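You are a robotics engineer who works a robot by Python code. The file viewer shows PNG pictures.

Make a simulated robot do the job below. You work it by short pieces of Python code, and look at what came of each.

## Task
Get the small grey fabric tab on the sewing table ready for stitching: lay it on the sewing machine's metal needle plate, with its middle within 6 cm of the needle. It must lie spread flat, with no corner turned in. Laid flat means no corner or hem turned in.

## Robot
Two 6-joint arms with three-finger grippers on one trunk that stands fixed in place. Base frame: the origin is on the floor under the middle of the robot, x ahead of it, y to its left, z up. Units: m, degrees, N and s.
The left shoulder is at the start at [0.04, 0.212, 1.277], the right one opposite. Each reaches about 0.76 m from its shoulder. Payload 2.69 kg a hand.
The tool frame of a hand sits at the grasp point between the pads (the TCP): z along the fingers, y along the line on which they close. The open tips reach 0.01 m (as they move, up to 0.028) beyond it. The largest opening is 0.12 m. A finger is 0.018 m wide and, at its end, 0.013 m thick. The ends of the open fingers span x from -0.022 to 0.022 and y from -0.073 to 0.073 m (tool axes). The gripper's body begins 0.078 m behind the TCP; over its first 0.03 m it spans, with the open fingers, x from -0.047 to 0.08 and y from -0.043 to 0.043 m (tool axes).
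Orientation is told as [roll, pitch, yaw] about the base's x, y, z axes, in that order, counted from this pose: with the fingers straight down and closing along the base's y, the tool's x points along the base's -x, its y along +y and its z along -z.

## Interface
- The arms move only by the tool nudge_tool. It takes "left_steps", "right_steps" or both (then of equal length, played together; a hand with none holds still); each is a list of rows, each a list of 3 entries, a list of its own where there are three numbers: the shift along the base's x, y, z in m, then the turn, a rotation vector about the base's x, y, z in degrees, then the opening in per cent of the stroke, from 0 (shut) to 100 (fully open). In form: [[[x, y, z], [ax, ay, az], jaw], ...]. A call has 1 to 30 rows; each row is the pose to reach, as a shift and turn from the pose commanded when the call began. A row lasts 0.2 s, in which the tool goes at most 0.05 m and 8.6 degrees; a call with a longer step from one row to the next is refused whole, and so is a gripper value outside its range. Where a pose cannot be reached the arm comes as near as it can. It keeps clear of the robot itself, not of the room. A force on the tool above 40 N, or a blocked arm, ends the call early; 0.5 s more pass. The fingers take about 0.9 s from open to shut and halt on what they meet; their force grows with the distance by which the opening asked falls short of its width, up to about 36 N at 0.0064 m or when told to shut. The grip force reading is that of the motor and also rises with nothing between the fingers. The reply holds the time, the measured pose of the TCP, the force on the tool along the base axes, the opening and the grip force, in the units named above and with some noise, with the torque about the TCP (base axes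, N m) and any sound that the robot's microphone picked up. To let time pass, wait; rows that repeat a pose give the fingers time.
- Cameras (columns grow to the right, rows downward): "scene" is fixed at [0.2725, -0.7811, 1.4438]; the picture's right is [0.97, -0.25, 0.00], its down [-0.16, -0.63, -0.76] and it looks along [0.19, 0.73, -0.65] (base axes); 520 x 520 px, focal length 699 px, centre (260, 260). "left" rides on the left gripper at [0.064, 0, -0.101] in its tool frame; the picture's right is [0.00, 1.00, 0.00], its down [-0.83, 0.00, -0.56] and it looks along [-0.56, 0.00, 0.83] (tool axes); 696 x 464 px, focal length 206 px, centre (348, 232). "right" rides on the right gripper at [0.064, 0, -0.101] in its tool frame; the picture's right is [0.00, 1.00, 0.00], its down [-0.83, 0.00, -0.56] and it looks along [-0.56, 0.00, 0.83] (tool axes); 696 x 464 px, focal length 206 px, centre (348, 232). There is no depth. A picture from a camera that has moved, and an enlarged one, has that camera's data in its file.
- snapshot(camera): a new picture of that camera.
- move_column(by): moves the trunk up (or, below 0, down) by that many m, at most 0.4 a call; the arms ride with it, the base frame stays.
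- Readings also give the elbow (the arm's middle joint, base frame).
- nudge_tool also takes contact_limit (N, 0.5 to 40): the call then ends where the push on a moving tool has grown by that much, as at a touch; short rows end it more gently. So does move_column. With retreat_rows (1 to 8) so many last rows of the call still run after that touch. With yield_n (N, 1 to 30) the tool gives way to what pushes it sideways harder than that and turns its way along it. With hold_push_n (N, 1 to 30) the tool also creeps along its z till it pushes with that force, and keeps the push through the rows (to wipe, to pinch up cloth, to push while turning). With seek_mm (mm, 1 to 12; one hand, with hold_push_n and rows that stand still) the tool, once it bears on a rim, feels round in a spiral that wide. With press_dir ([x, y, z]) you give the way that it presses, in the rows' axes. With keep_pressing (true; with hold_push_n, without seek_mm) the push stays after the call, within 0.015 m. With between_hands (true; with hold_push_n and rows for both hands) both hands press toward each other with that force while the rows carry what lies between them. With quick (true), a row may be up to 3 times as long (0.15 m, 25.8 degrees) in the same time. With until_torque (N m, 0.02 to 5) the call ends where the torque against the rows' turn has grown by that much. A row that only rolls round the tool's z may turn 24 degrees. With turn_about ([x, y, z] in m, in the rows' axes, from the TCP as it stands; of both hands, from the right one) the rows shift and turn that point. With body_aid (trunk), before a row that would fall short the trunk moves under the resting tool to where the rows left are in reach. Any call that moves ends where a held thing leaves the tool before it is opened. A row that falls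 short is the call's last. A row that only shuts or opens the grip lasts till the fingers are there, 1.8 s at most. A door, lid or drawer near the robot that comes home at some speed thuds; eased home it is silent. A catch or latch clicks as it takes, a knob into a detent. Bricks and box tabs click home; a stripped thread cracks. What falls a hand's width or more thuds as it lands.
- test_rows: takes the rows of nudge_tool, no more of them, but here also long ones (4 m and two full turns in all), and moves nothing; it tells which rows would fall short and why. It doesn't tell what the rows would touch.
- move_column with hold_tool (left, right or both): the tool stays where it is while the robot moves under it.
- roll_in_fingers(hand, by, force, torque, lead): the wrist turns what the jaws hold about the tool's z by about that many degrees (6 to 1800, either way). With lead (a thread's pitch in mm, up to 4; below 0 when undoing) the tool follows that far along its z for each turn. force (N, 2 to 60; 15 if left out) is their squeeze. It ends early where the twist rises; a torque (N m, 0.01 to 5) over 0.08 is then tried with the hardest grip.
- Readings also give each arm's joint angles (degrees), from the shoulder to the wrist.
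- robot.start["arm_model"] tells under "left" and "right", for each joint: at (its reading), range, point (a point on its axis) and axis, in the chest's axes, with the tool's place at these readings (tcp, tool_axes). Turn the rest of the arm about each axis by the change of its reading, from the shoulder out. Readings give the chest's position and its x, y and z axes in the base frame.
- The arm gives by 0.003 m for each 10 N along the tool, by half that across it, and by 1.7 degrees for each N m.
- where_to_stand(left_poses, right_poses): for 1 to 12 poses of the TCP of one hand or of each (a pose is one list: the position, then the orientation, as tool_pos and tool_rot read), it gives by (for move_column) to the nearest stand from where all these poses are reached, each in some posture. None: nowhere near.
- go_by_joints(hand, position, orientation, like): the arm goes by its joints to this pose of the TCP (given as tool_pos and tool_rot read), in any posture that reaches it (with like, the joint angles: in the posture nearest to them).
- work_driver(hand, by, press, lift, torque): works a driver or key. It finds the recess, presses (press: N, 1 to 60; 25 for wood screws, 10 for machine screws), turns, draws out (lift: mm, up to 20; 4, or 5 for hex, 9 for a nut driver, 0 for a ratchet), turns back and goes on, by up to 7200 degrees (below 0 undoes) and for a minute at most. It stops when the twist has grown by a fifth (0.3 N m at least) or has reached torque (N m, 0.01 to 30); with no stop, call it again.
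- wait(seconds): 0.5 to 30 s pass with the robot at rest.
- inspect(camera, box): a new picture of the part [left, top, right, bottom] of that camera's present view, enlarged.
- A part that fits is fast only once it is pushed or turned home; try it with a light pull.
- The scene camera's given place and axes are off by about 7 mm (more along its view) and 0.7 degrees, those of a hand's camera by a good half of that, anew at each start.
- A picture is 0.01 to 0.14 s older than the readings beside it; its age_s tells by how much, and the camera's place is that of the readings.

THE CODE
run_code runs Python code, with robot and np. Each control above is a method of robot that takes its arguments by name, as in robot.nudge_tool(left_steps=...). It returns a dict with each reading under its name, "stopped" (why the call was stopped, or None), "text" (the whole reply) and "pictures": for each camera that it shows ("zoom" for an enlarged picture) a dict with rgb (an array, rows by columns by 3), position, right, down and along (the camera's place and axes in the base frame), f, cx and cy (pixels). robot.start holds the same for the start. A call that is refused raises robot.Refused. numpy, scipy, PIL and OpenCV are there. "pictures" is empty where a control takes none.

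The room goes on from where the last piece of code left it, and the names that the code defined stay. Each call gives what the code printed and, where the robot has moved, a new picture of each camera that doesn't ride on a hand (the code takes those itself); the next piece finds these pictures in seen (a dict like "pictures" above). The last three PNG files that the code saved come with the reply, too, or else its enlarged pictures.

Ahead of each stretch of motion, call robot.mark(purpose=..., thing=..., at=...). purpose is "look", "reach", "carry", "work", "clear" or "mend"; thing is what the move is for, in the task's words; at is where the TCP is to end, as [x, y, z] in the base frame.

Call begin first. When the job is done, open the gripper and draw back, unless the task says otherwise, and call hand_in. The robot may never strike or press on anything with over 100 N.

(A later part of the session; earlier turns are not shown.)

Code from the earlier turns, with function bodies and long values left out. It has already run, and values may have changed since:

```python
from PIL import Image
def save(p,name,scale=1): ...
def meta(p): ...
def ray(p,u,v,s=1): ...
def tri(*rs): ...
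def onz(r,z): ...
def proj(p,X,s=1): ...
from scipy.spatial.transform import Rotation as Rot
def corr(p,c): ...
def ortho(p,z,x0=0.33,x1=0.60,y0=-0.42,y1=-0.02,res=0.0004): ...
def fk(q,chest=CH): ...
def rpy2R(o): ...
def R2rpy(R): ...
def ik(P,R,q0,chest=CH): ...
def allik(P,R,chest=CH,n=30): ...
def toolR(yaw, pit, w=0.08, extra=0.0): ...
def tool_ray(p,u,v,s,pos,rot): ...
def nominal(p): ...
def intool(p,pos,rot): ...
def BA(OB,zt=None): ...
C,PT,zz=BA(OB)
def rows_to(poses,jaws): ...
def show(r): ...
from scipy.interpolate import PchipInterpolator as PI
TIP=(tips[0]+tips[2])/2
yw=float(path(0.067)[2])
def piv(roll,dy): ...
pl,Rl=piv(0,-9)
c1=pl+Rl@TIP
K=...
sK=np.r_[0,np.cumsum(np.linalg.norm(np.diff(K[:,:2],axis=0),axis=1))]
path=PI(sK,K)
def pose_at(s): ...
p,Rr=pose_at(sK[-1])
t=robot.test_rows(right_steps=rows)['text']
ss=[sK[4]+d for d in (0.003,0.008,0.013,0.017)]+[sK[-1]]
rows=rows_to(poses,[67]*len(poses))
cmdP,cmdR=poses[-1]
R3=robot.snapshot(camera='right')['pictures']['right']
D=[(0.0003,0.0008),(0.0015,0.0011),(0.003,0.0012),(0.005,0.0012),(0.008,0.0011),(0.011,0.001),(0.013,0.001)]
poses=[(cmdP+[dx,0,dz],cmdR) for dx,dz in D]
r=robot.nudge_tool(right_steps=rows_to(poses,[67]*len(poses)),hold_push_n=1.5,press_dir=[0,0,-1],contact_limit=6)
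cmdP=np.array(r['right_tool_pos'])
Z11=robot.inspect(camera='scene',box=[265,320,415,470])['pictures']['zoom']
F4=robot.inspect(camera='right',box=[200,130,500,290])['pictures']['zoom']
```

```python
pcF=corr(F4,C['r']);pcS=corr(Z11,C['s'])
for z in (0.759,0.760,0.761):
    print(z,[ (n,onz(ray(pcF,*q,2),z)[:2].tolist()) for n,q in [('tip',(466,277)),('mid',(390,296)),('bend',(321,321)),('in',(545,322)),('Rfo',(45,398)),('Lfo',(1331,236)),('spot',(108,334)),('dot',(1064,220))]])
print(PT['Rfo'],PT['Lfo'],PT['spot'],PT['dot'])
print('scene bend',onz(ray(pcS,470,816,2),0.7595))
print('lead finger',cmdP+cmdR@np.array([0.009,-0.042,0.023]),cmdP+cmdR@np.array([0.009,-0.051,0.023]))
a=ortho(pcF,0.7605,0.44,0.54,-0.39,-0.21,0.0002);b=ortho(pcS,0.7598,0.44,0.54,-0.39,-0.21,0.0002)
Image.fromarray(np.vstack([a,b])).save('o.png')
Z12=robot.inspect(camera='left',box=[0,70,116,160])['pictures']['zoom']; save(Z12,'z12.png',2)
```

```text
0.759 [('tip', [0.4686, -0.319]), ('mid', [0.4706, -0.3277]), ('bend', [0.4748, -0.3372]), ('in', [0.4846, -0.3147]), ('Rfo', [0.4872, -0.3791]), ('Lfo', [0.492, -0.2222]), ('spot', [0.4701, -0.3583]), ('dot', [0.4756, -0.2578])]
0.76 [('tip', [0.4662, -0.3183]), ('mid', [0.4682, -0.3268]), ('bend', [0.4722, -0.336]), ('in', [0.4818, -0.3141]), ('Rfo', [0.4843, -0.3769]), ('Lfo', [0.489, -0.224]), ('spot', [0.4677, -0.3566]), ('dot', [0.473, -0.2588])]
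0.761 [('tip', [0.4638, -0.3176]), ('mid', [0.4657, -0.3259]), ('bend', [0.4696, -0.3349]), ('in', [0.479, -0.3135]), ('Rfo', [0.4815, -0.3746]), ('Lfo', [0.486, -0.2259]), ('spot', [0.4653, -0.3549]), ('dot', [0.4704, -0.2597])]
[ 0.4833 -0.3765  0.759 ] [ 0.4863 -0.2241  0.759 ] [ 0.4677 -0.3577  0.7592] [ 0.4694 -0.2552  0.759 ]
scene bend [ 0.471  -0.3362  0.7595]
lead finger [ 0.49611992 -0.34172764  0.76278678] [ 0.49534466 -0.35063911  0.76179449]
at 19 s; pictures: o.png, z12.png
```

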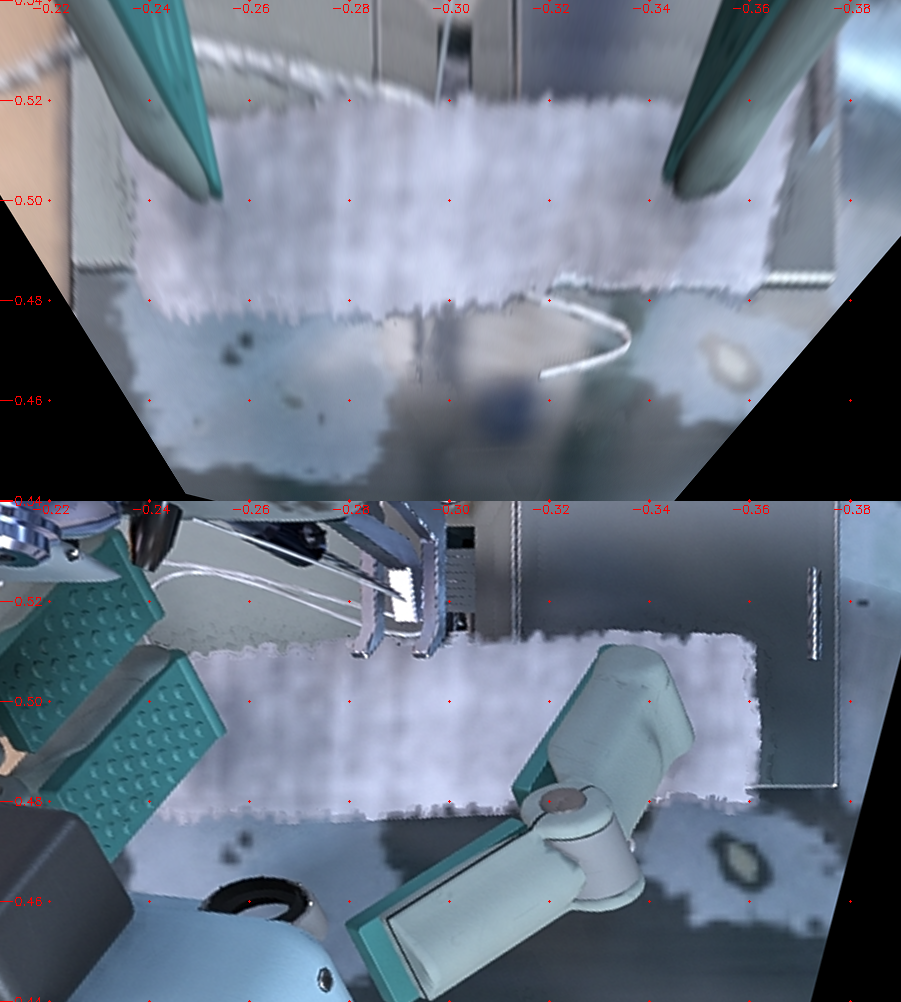

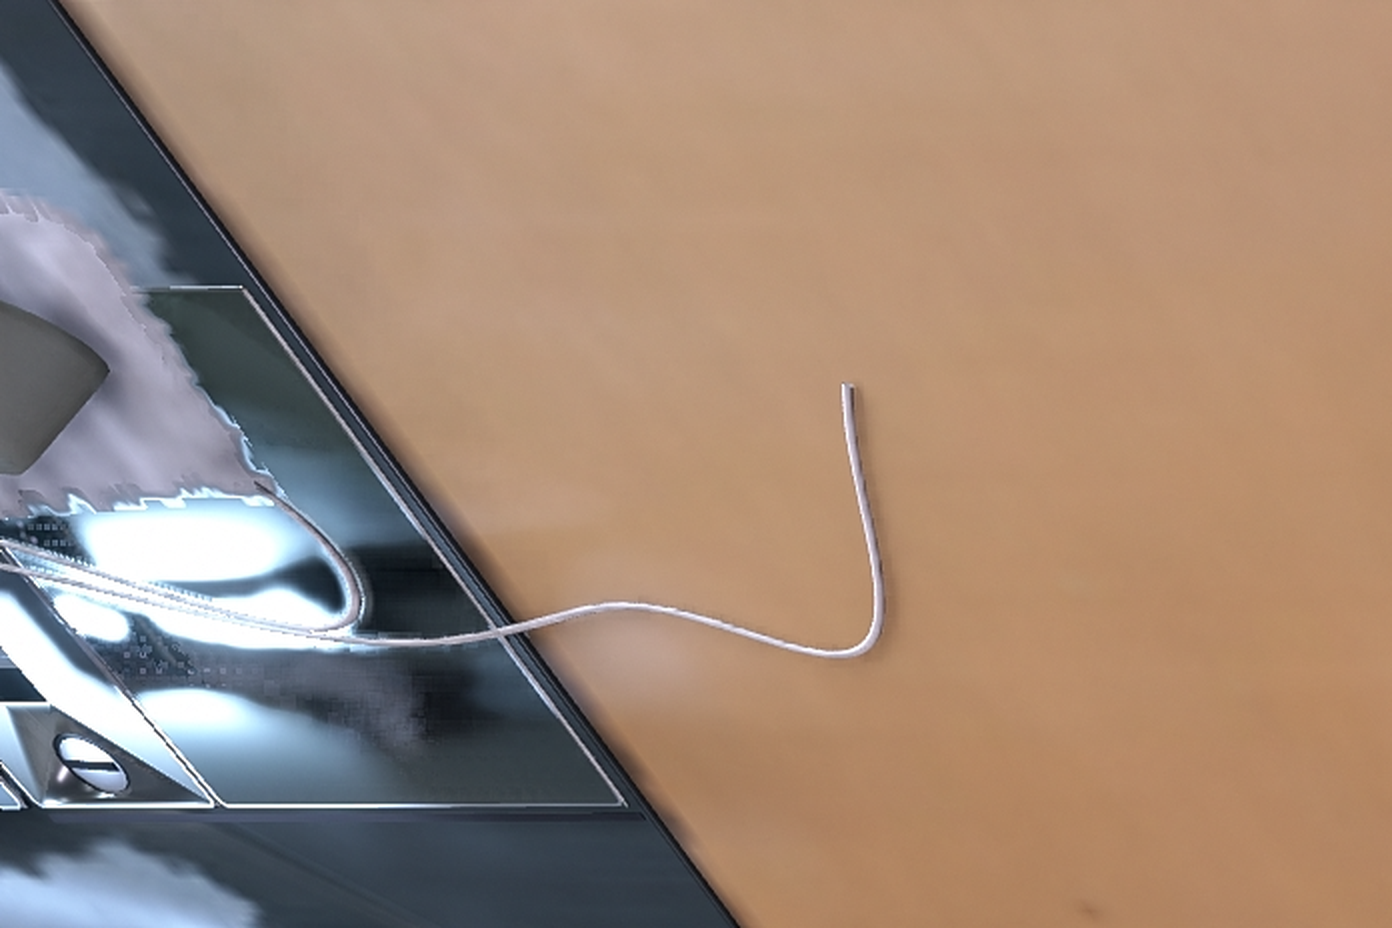

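```python
cmdP=np.array([0.4876,-0.3014,0.7884])
TA=np.array([0.009,-0.048,0.023]);a0=cmdP+cmdR@TA;print(a0)
Rt=toolR(0,52,extra=2.0)
def slerp(Ra,Rb,s): return Rot.from_rotvec(Rot.from_matrix(Rb@Ra.T).as_rotvec()*s).as_matrix()@Ra
W=[(a0+[-0.0003,0,0.002],0),(a0+[-0.002,0,0.006],0.2),([0.484,-0.342,a0[2]+0.008],0.6),([0.472,-0.333,a0[2]+0.006],1),([0.4678,-0.330,a0[2]+0.002],1)]
poses=[(np.array(p)-slerp(cmdR,Rt,s)@TA,slerp(cmdR,Rt,s)) for p,s in W]
robot.mark(purpose='mend',thing='thread tail of the sewing machine',at=(poses[-1][0]-[0,0,0.003]).round(4).tolist())
r=robot.nudge_tool(right_steps=rows_to(poses,[67]*len(poses)));show(r);cmdP,cmdR=poses[-1];print(cmdP)
Z11=robot.inspect(camera='scene',box=[265,320,415,470])['pictures']['zoom']; save(Z11,'z11.png',2)
F4=robot.inspect(camera='right',box=[200,130,500,290])['pictures']['zoom']; save(F4,'f3.png',2)
F5=robot.inspect(camera='right',box=[230,155,346,232])['pictures']['zoom']; save(F5,'f5.png',1.5)
print(proj(corr(F5,C['r']),cmdP+cmdR@TA,1.5),proj(corr(F5,C['r']),cmdP+cmdR@TA-[0,0,0.0035],1.5))
```

```text
[ 0.49610308 -0.34766862  0.76192525]
stopped None t 20.0
right_tool_pos: [0.4584, -0.2835, 0.7937]
right_tool_rot: [12.7, -50.7, -14.9]
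right_wrist_force: [-0.3, 0.5, 0.3]
right_torque: [0.02, -0.01, -0.05]
right_grip_width: 0.0804
right_gripper_force: 0.0
right_joint angles: [-3.0, 12.9, 0.0, 84.5, 17.2, -30.0, 4.9]
right_elbow: [0.0549, -0.2796, 0.9885]
right joints allow a turn about the tool's z of: [160.0, -170.0]
chest position: [-0.001, -0.0025, 1.2766]
[ 0.45929692 -0.28468352  0.79199862]
[370.56754252 389.39743803] [365.08233766 339.75065319]
at 20 s; pictures: scene, z11.png, f3.png, f5.png
```

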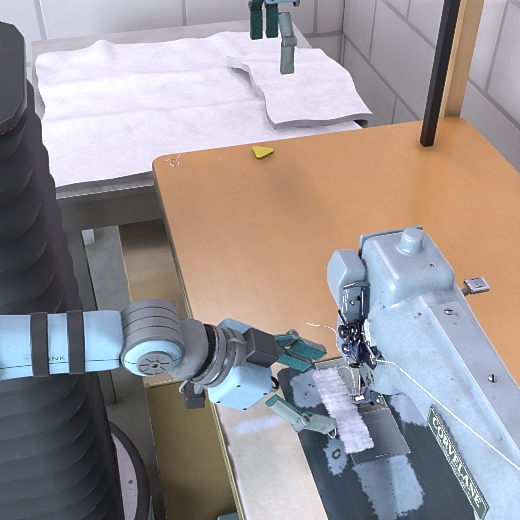

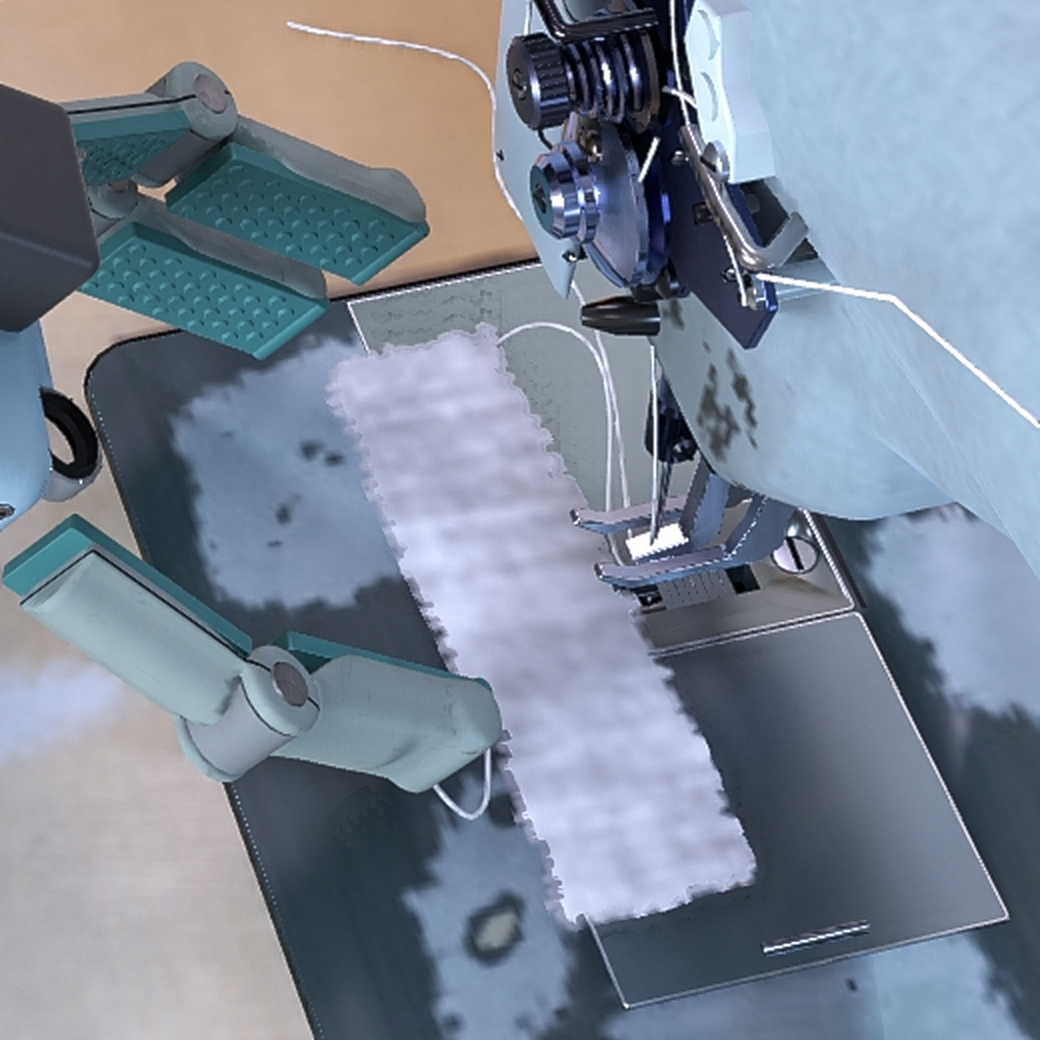

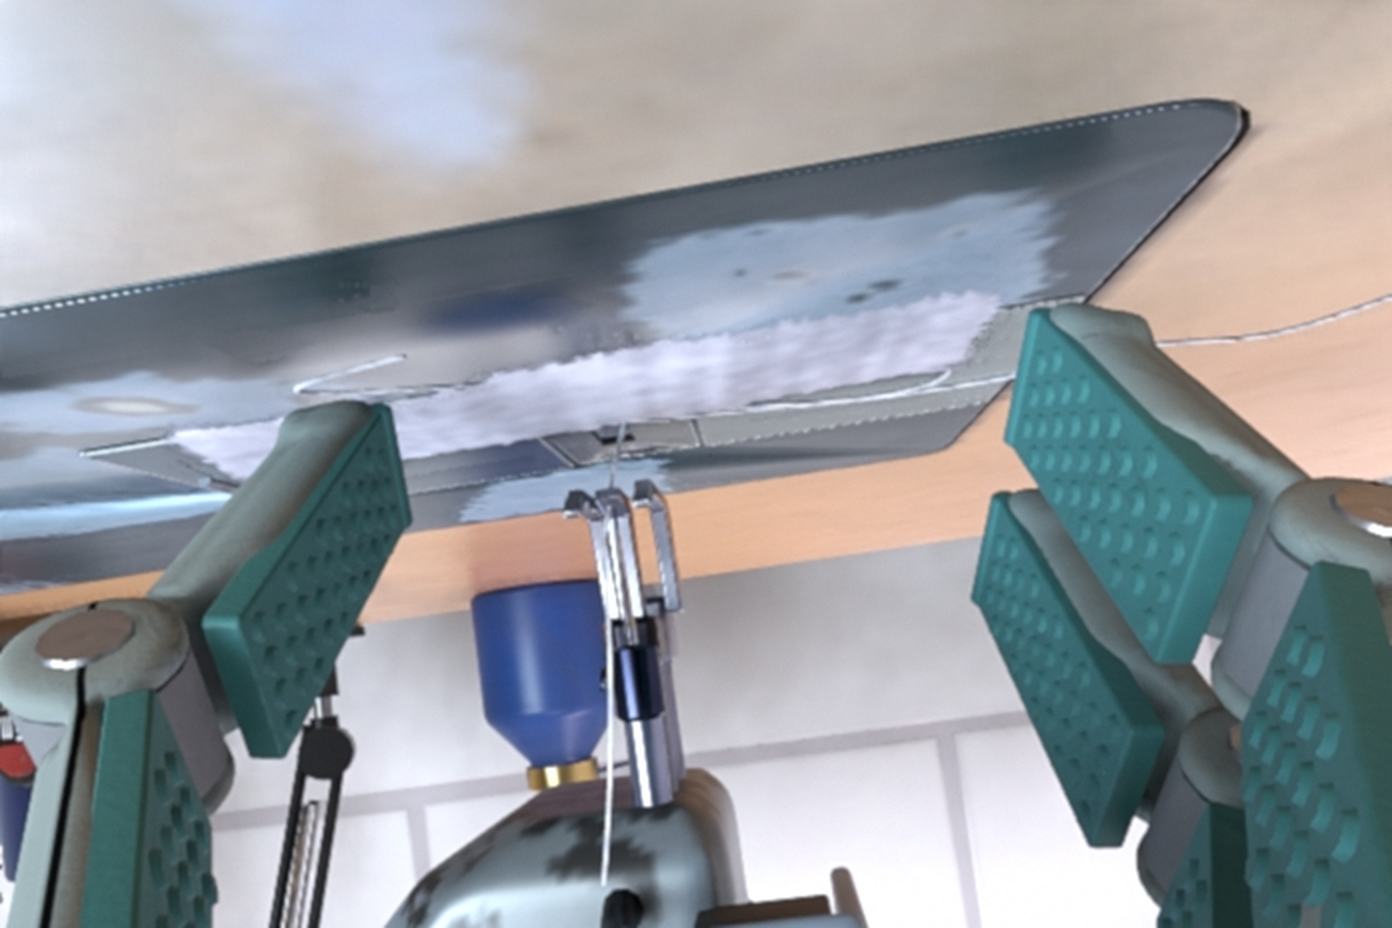

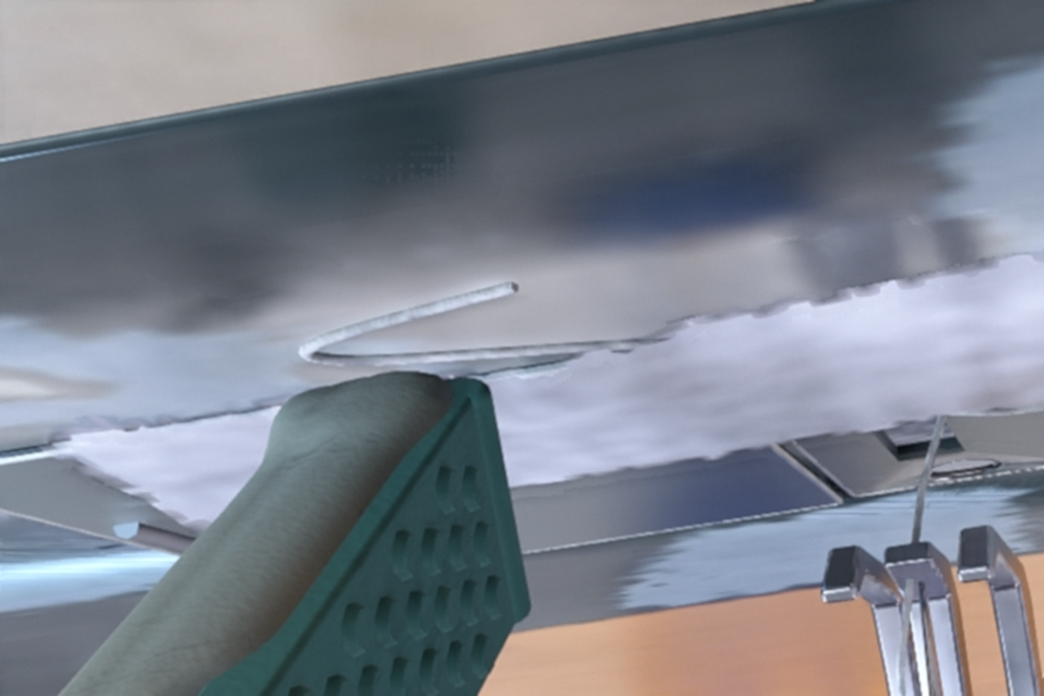

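```python
D=[(0,0,-0.002),(0,0,-0.003),(0,0,-0.003),(0,0,-0.003),(-0.0005,0.002,-0.003),(-0.002,0.007,-0.003),(-0.004,0.015,-0.003),(-0.006,0.024,-0.003),(-0.007,0.030,-0.003)]
poses=[(cmdP+d,cmdR) for d in D]
robot.mark(purpose='mend',thing='thread tail of the sewing machine',at=(cmdP+[0.004,0.184,-0.003]).round(4).tolist())
r=robot.nudge_tool(right_steps=rows_to(poses,[67]*len(poses)),hold_push_n=1.5,press_dir=[0,0,-1]);show(r);cmdP,cmdR=poses[-1];print(cmdP)
Z14=robot.inspect(camera='scene',box=[265,320,415,470])['pictures']['zoom']; save(Z14,'z11.png',2)
F4=robot.inspect(camera='right',box=[170,130,470,290])['pictures']['zoom']; save(F4,'f3.png',2)
```

```text
stopped None t 22.2
right_tool_pos: [0.4524, -0.2541, 0.7888]
right_tool_rot: [12.9, -50.9, -15.1]
right_wrist_force: [0.7, -1.6, 1.9]
right_torque: [-0.14, -0.04, 0.04]
right_grip_width: 0.0804
right_gripper_force: 0.4
right_joint angles: [-4.3, 7.9, 0.0, 85.9, 11.4, -29.6, 6.1]
right_elbow: [0.0463, -0.2538, 0.9861]
right joints allow a turn about the tool's z of: [160.0, -170.0]
chest position: [-0.0013, -0.0024, 1.2766]
[ 0.45229692 -0.25468352  0.78899862]
at 22 s; pictures: scene, z11.png, f3.png
```

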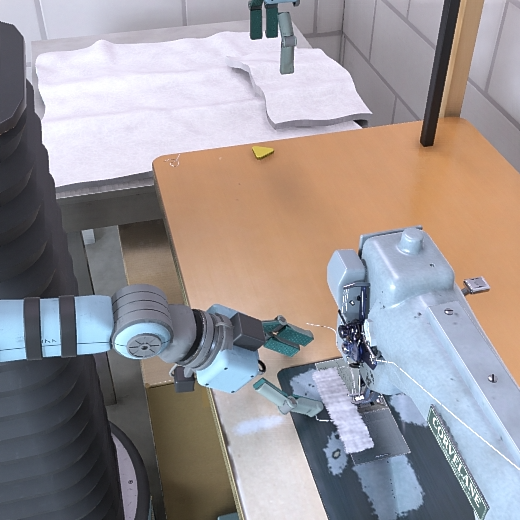

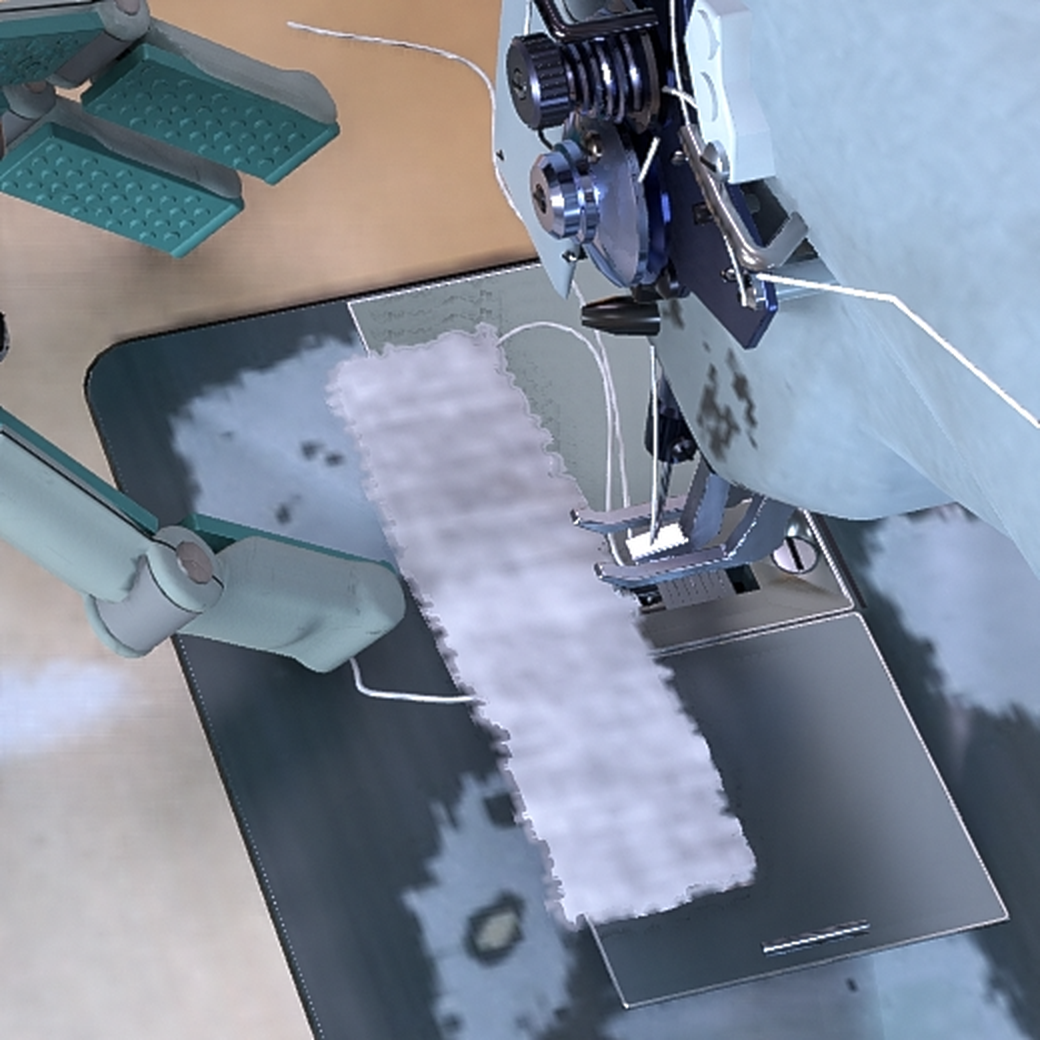

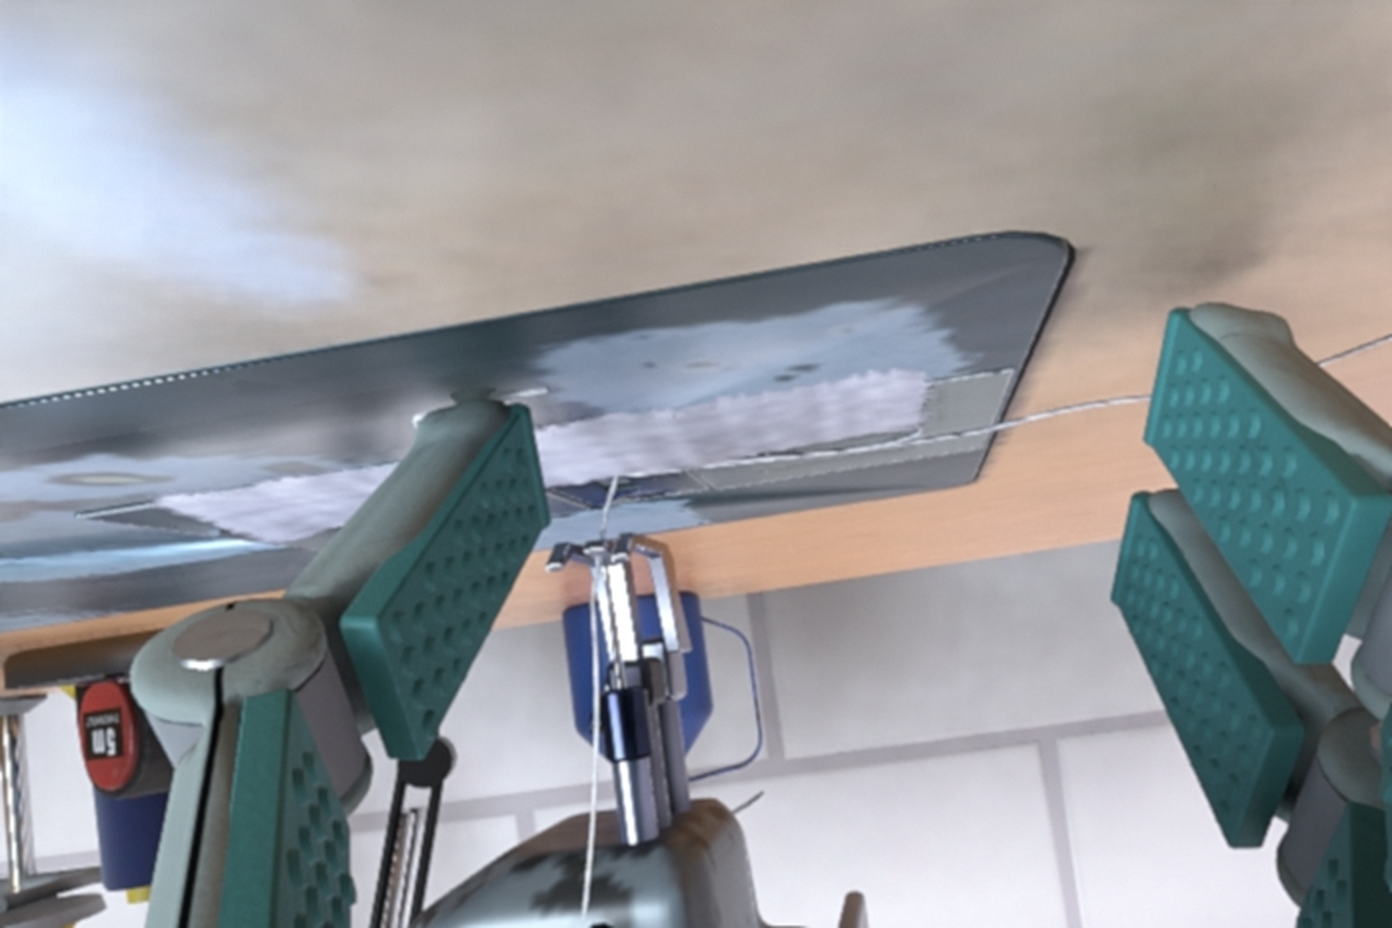

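```python
a0=cmdP+cmdR@TA
K2=np.array([[a0[0],a0[1],0],[0.459,-0.25,7],[0.464,-0.20,15],[0.474,-0.148,24]]);p2=PI(K2[:,1],K2)
ys=np.r_[a0[1]+0.005,np.linspace(a0[1]+0.014,-0.154,12),-0.148]
poses=[]
for y in ys:
    x,y,yw=p2(y);Rr=toolR(yw,52,extra=2.0);poses.append((np.array([x,y,a0[2]])-Rr@TA,Rr))
rows=rows_to(poses,[67]*len(poses));t=robot.test_rows(right_steps=rows)['text'];print(t)
if 'every row' in t:
    robot.mark(purpose='mend',thing='thread tail of the sewing machine',at=poses[-1][0].round(4).tolist())
    r=robot.nudge_tool(right_steps=rows,hold_push_n=1.5,press_dir=[0,0,-1]);show(r);cmdP,cmdR=poses[-1];print(cmdP)
    Z14=robot.inspect(camera='scene',box=[240,290,420,470])['pictures']['zoom']; save(Z14,'z11.png',2)
    R3=robot.snapshot(camera='right')['pictures']['right']; save(R3,'r2.png',2)
```

```text
every row is in reach
stopped None t 25.4
right_tool_pos: [0.4469, -0.1091, 0.7885]
right_tool_rot: [12.6, -50.5, 9.2]
right_wrist_force: [-0.5, -0.2, 1.0]
right_torque: [-0.04, -0.05, -0.06]
right_grip_width: 0.0804
right_gripper_force: 0.3
right_joint angles: [-2.0, -4.7, 0.0, 84.3, 27.7, -38.2, -32.5]
right_elbow: [0.0559, -0.1881, 0.9844]
right joints allow a turn about the tool's z of: [200.0, -140.0]
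chest position: [-0.001, -0.0025, 1.2766]
[ 0.44780018 -0.11005985  0.78899862]
at 25 s; pictures: scene, z11.png, r2.png
```

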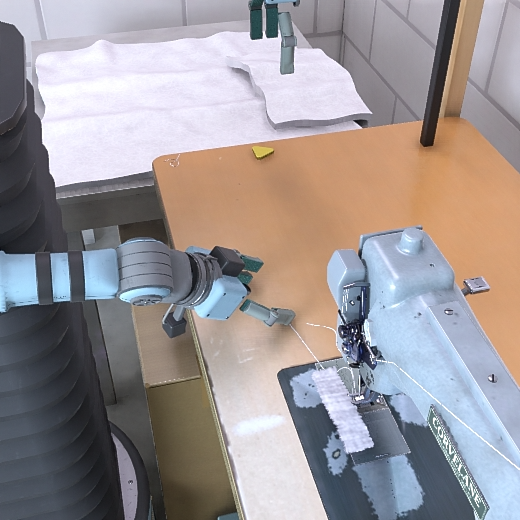

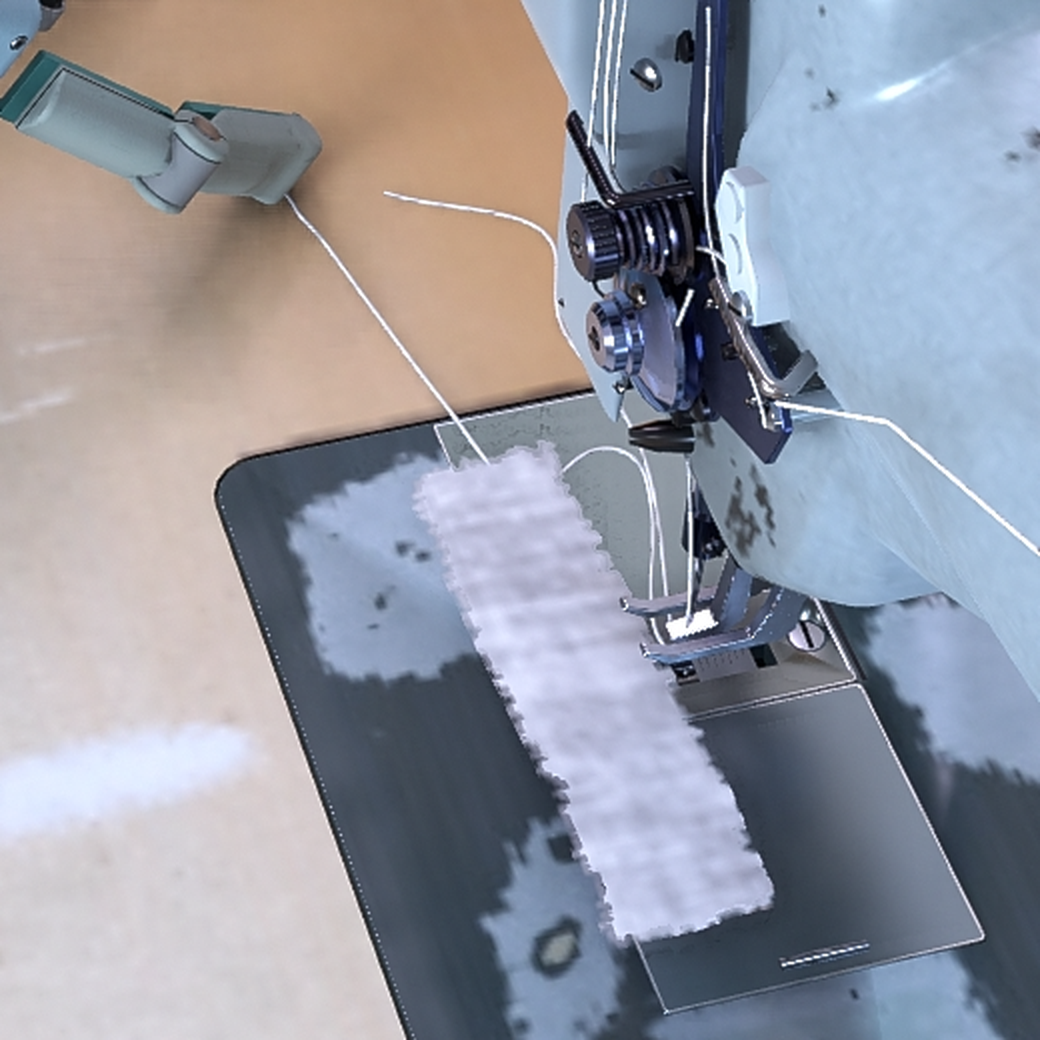

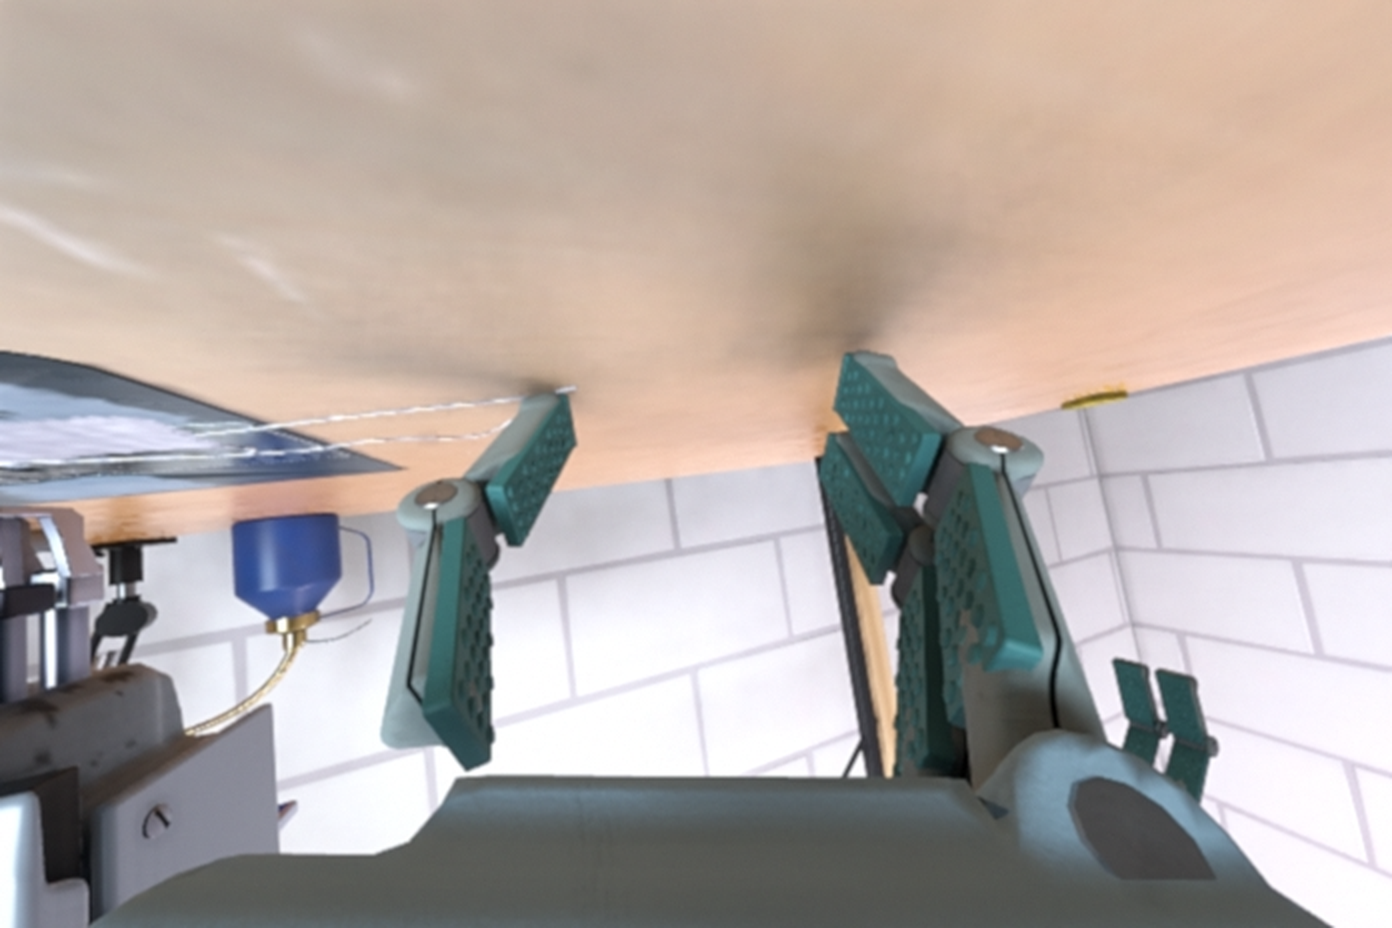

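```python
Pend=cmdP+[-0.045,-0.01,0.13]
robot.mark(purpose='clear',thing='small grey fabric tab',at=Pend.round(4).tolist())
poses=[(cmdP+d,cmdR) for d in [(0,0,0.004),(-0.002,0,0.014),(-0.006,-0.002,0.028)]]
r=robot.nudge_tool(right_steps=rows_to(poses,[67,67,75]));show(r);cmdP,cmdR=poses[-1]
Z14=robot.inspect(camera='scene',box=[240,290,420,470])['pictures']['zoom']; save(Z14,'z11.png',2)
R3=robot.snapshot(camera='right')['pictures']['right']; save(R3,'r2.png',2)
```

```text
stopped None t 26.6
right_tool_pos: [0.4408, -0.1117, 0.8166]
right_tool_rot: [13.6, -50.7, 8.4]
right_wrist_force: [-0.1, 0.7, 0.1]
right_torque: [0.04, 0.0, 0.0]
right_grip_width: 0.0905
right_gripper_force: 0.0
right_joint angles: [-4.1, -4.6, 0.0, 93.1, 25.3, -44.2, -28.3]
right_elbow: [0.0465, -0.1908, 0.9852]
right joints allow a turn about the tool's z of: [200.0, -140.0]
chest position: [-0.0007, -0.0025, 1.2766]
at 27 s; pictures: scene, z11.png, r2.png
```

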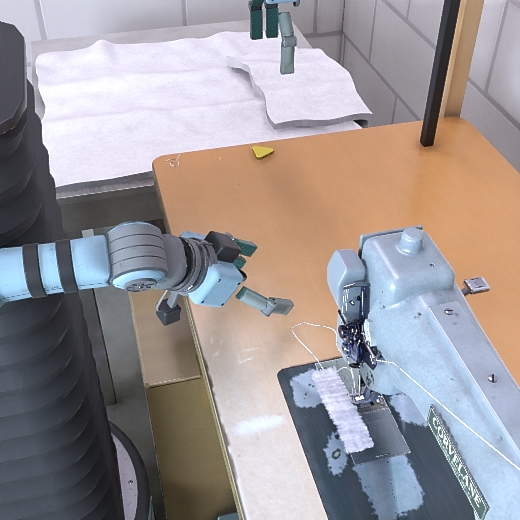

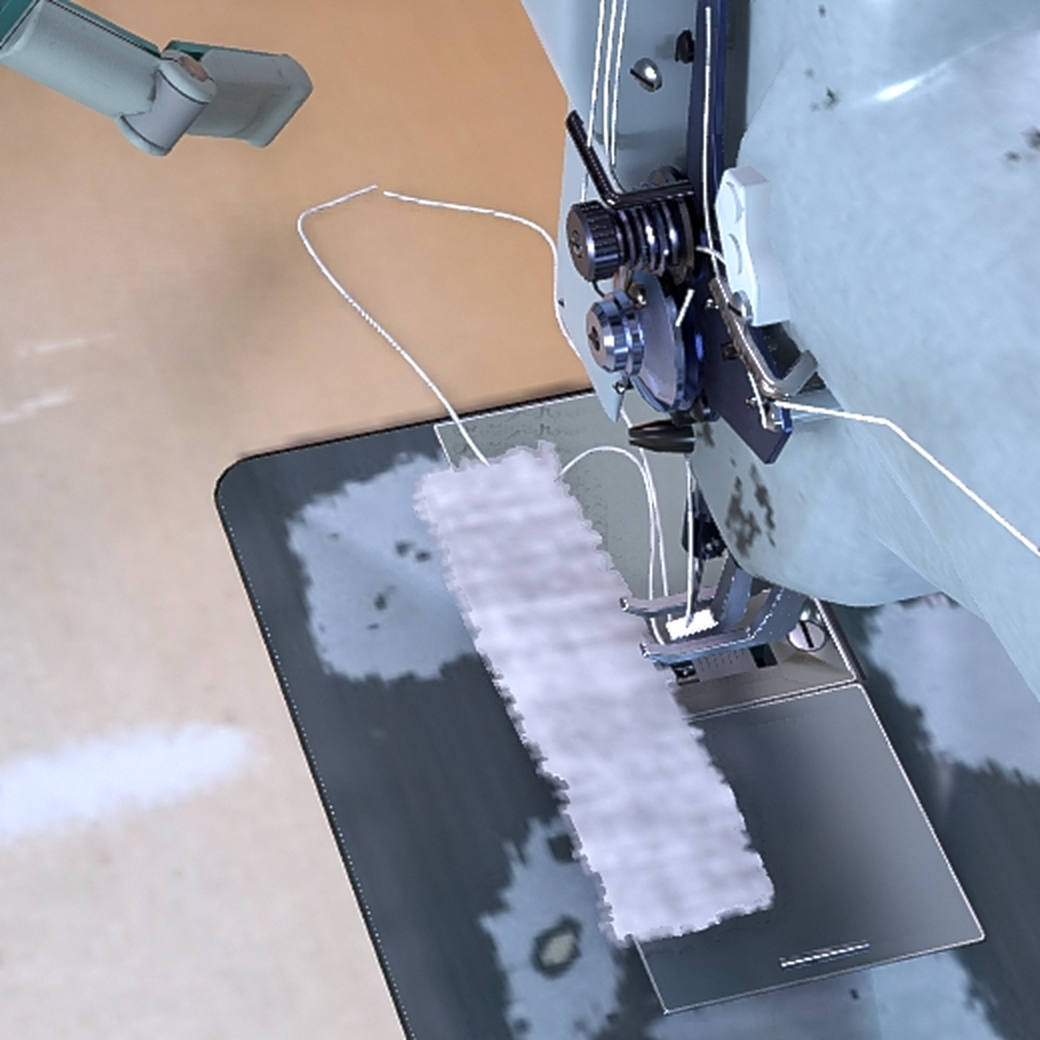

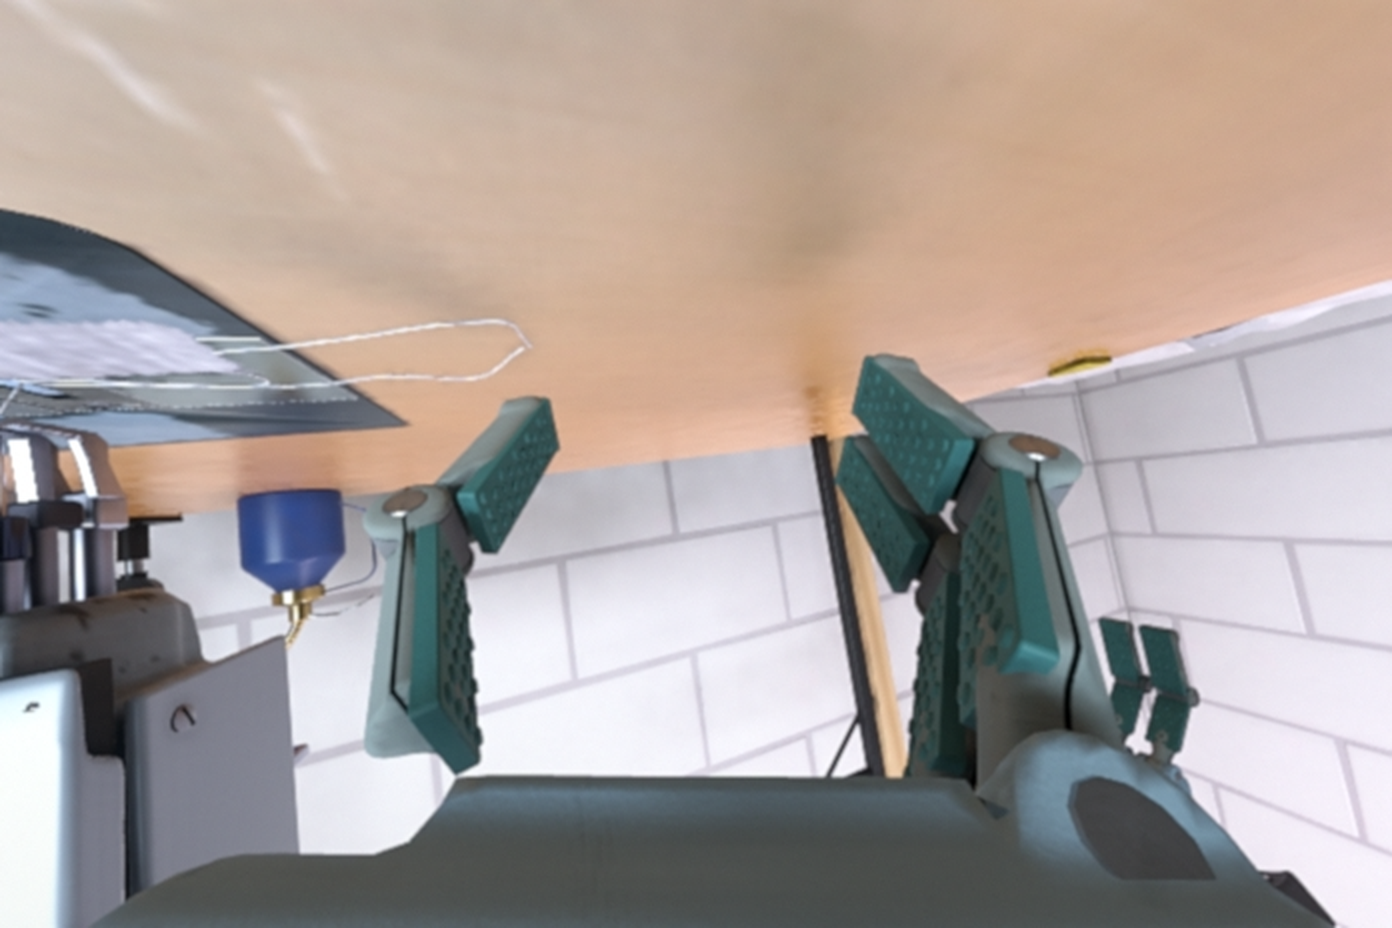

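```python
poses=[(cmdP+(Pend-cmdP)*s,cmdR) for s in (0.2,0.55,0.85,1)]
rows=rows_to(poses,[88,100,100,100]);t=robot.test_rows(right_steps=rows)['text'];print(t)
if 'every row' in t:
    r=robot.nudge_tool(right_steps=rows);show(r);cmdP,cmdR=poses[-1]
Z15=robot.inspect(camera='scene',box=[290,350,410,470])['pictures']['zoom']; save(Z15,'z11.png',2)
F6=robot.inspect(camera='right',box=[0,0,300,200])['pictures']['zoom']; save(F6,'f3.png',2)
Image.fromarray(ortho(corr(Z15,C['s']),0.760,0.45,0.56,-0.39,-0.21,0.0002)).save('o.png')
T=np.array([onz(ray(corr(Z14,C['s']),*q,2),0.760) for q in [(411,477),(552,440),(776,905),(614,945)]])
print(T,T.mean(0),'sides',np.linalg.norm(T-np.roll(T,1,0),axis=1),'to needle',np.linalg.norm(T.mean(0)[:2]-PT['hole'][:2]))
```

```text
every row is in reach
stopped None t 27.8
right_tool_pos: [0.4014, -0.1204, 0.9177]
right_tool_rot: [13.4, -50.5, 8.6]
right_wrist_force: [0.1, -0.9, 0.6]
right_torque: [-0.05, 0.0, 0.02]
right_grip_width: 0.1201
right_gripper_force: 0.1
right_joint angles: [-10.1, -5.2, 0.0, 123.7, 18.7, -67.4, -17.9]
right_elbow: [0.0151, -0.1827, 0.9851]
right joints allow a turn about the tool's z of: [190.0, -150.0]
chest position: [-0.001, -0.0024, 1.2766]
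[[ 0.4766 -0.2377  0.76  ]
 [ 0.5097 -0.2354  0.76  ]
 [ 0.5126 -0.3599  0.76  ]
 [ 0.4786 -0.3605  0.76  ]] [ 0.494375 -0.298375  0.76    ] sides [0.12281629 0.03317981 0.12453377 0.03400529] to needle 0.022570029906936337
at 28 s; pictures: scene, z11.png, f3.png, o.png
```

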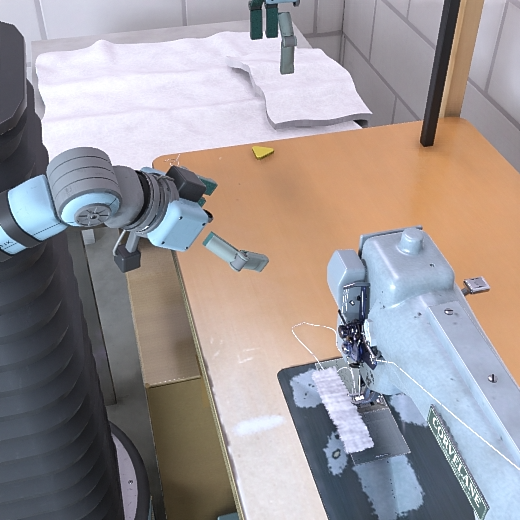

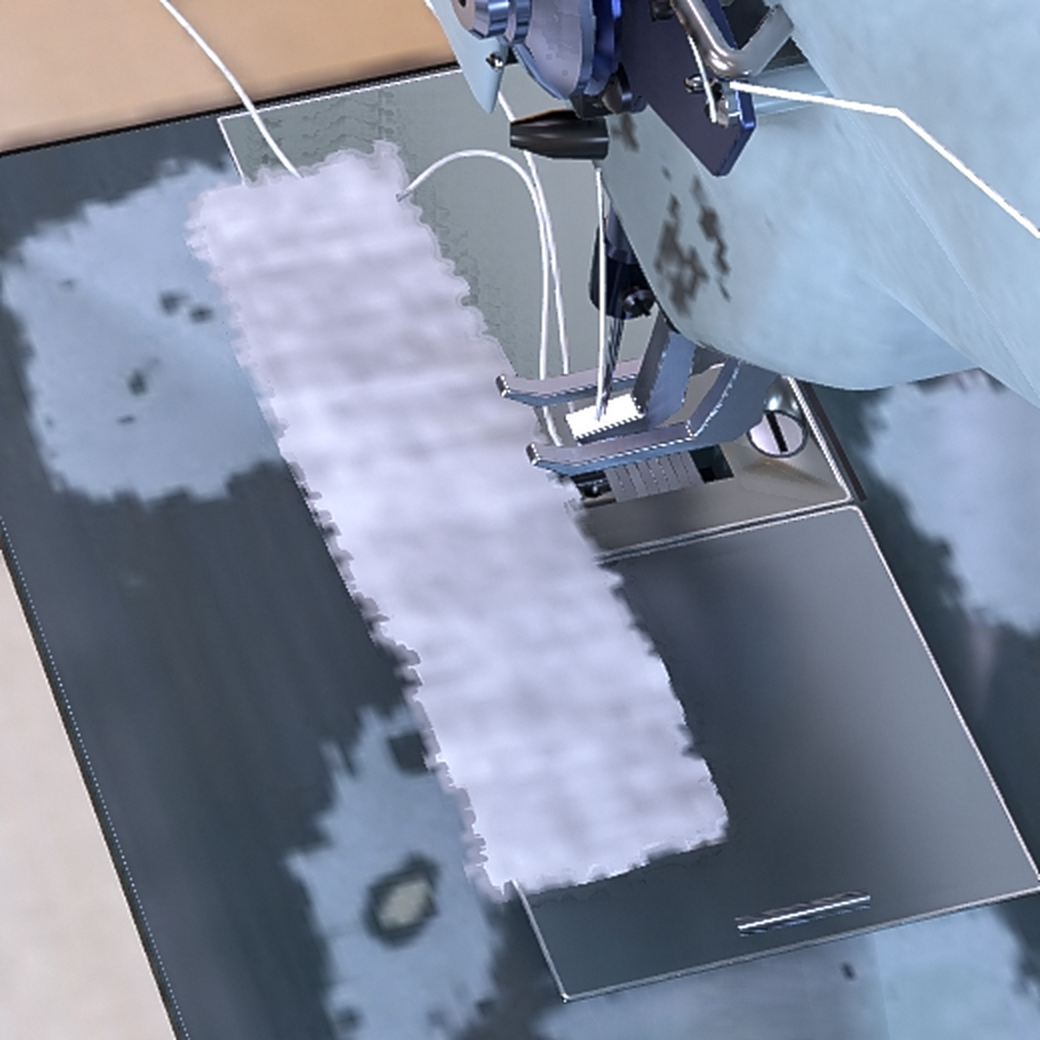

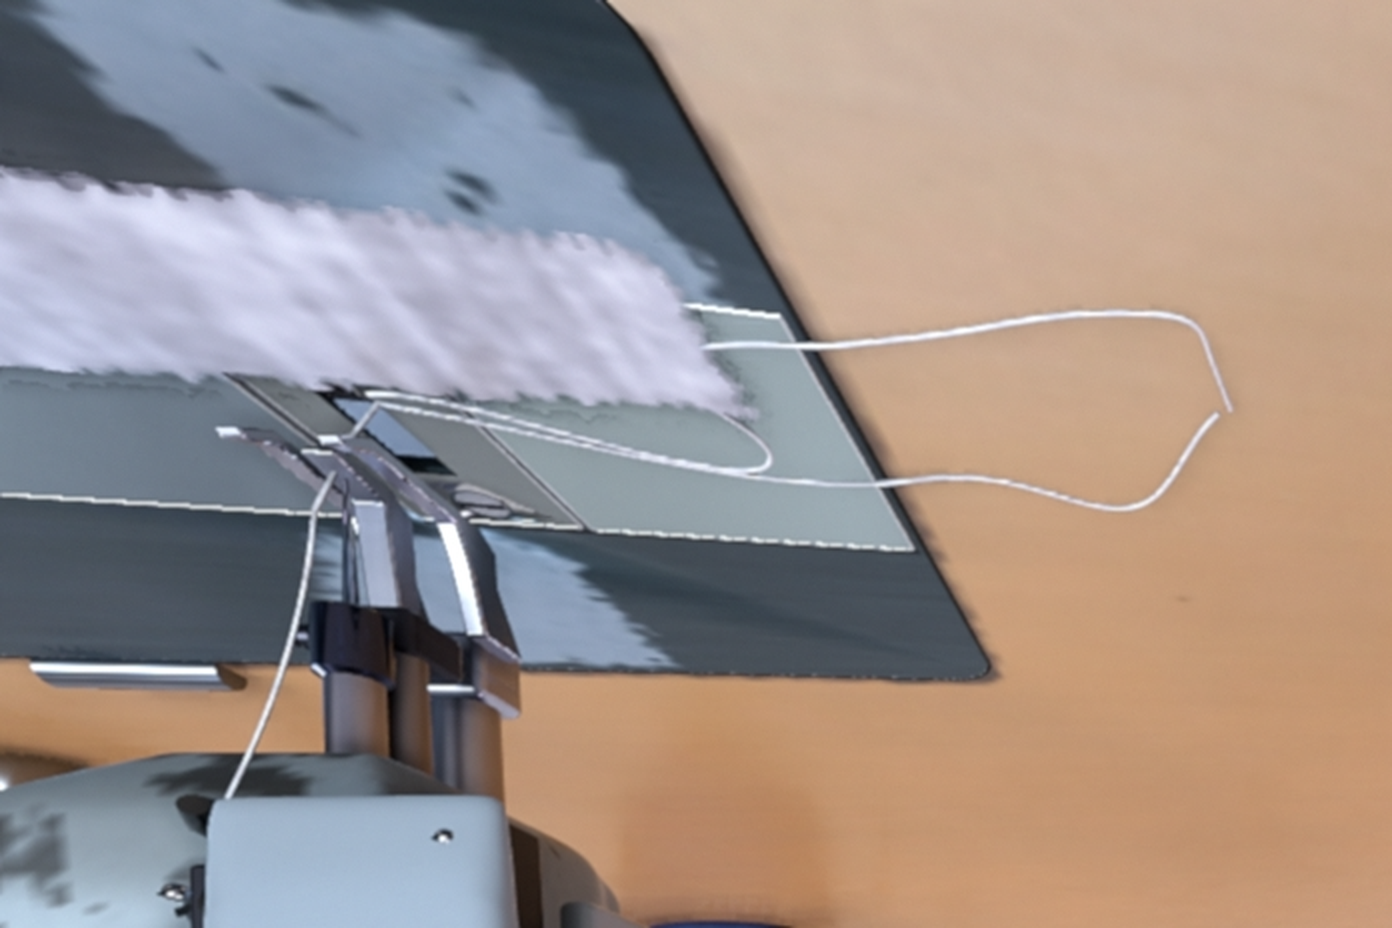

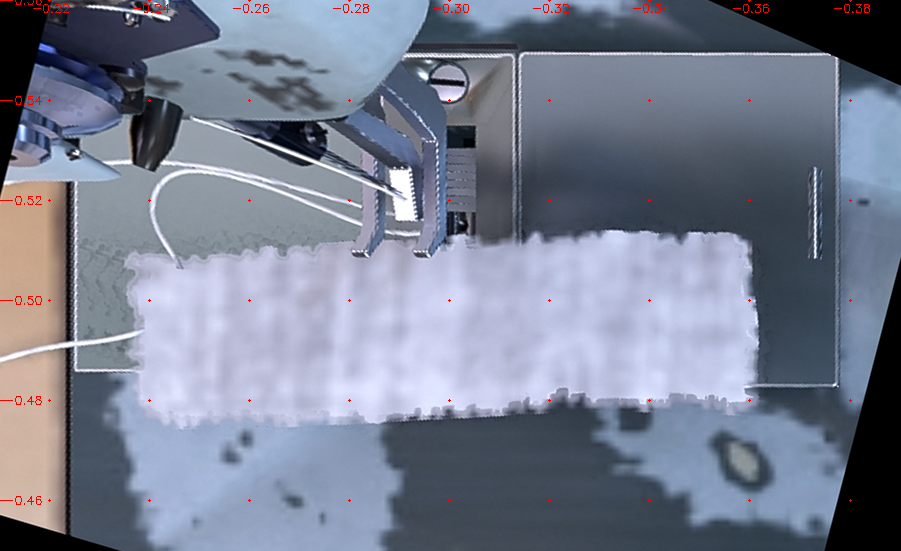

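Request:
hand_in()

```text
Handed in.
```

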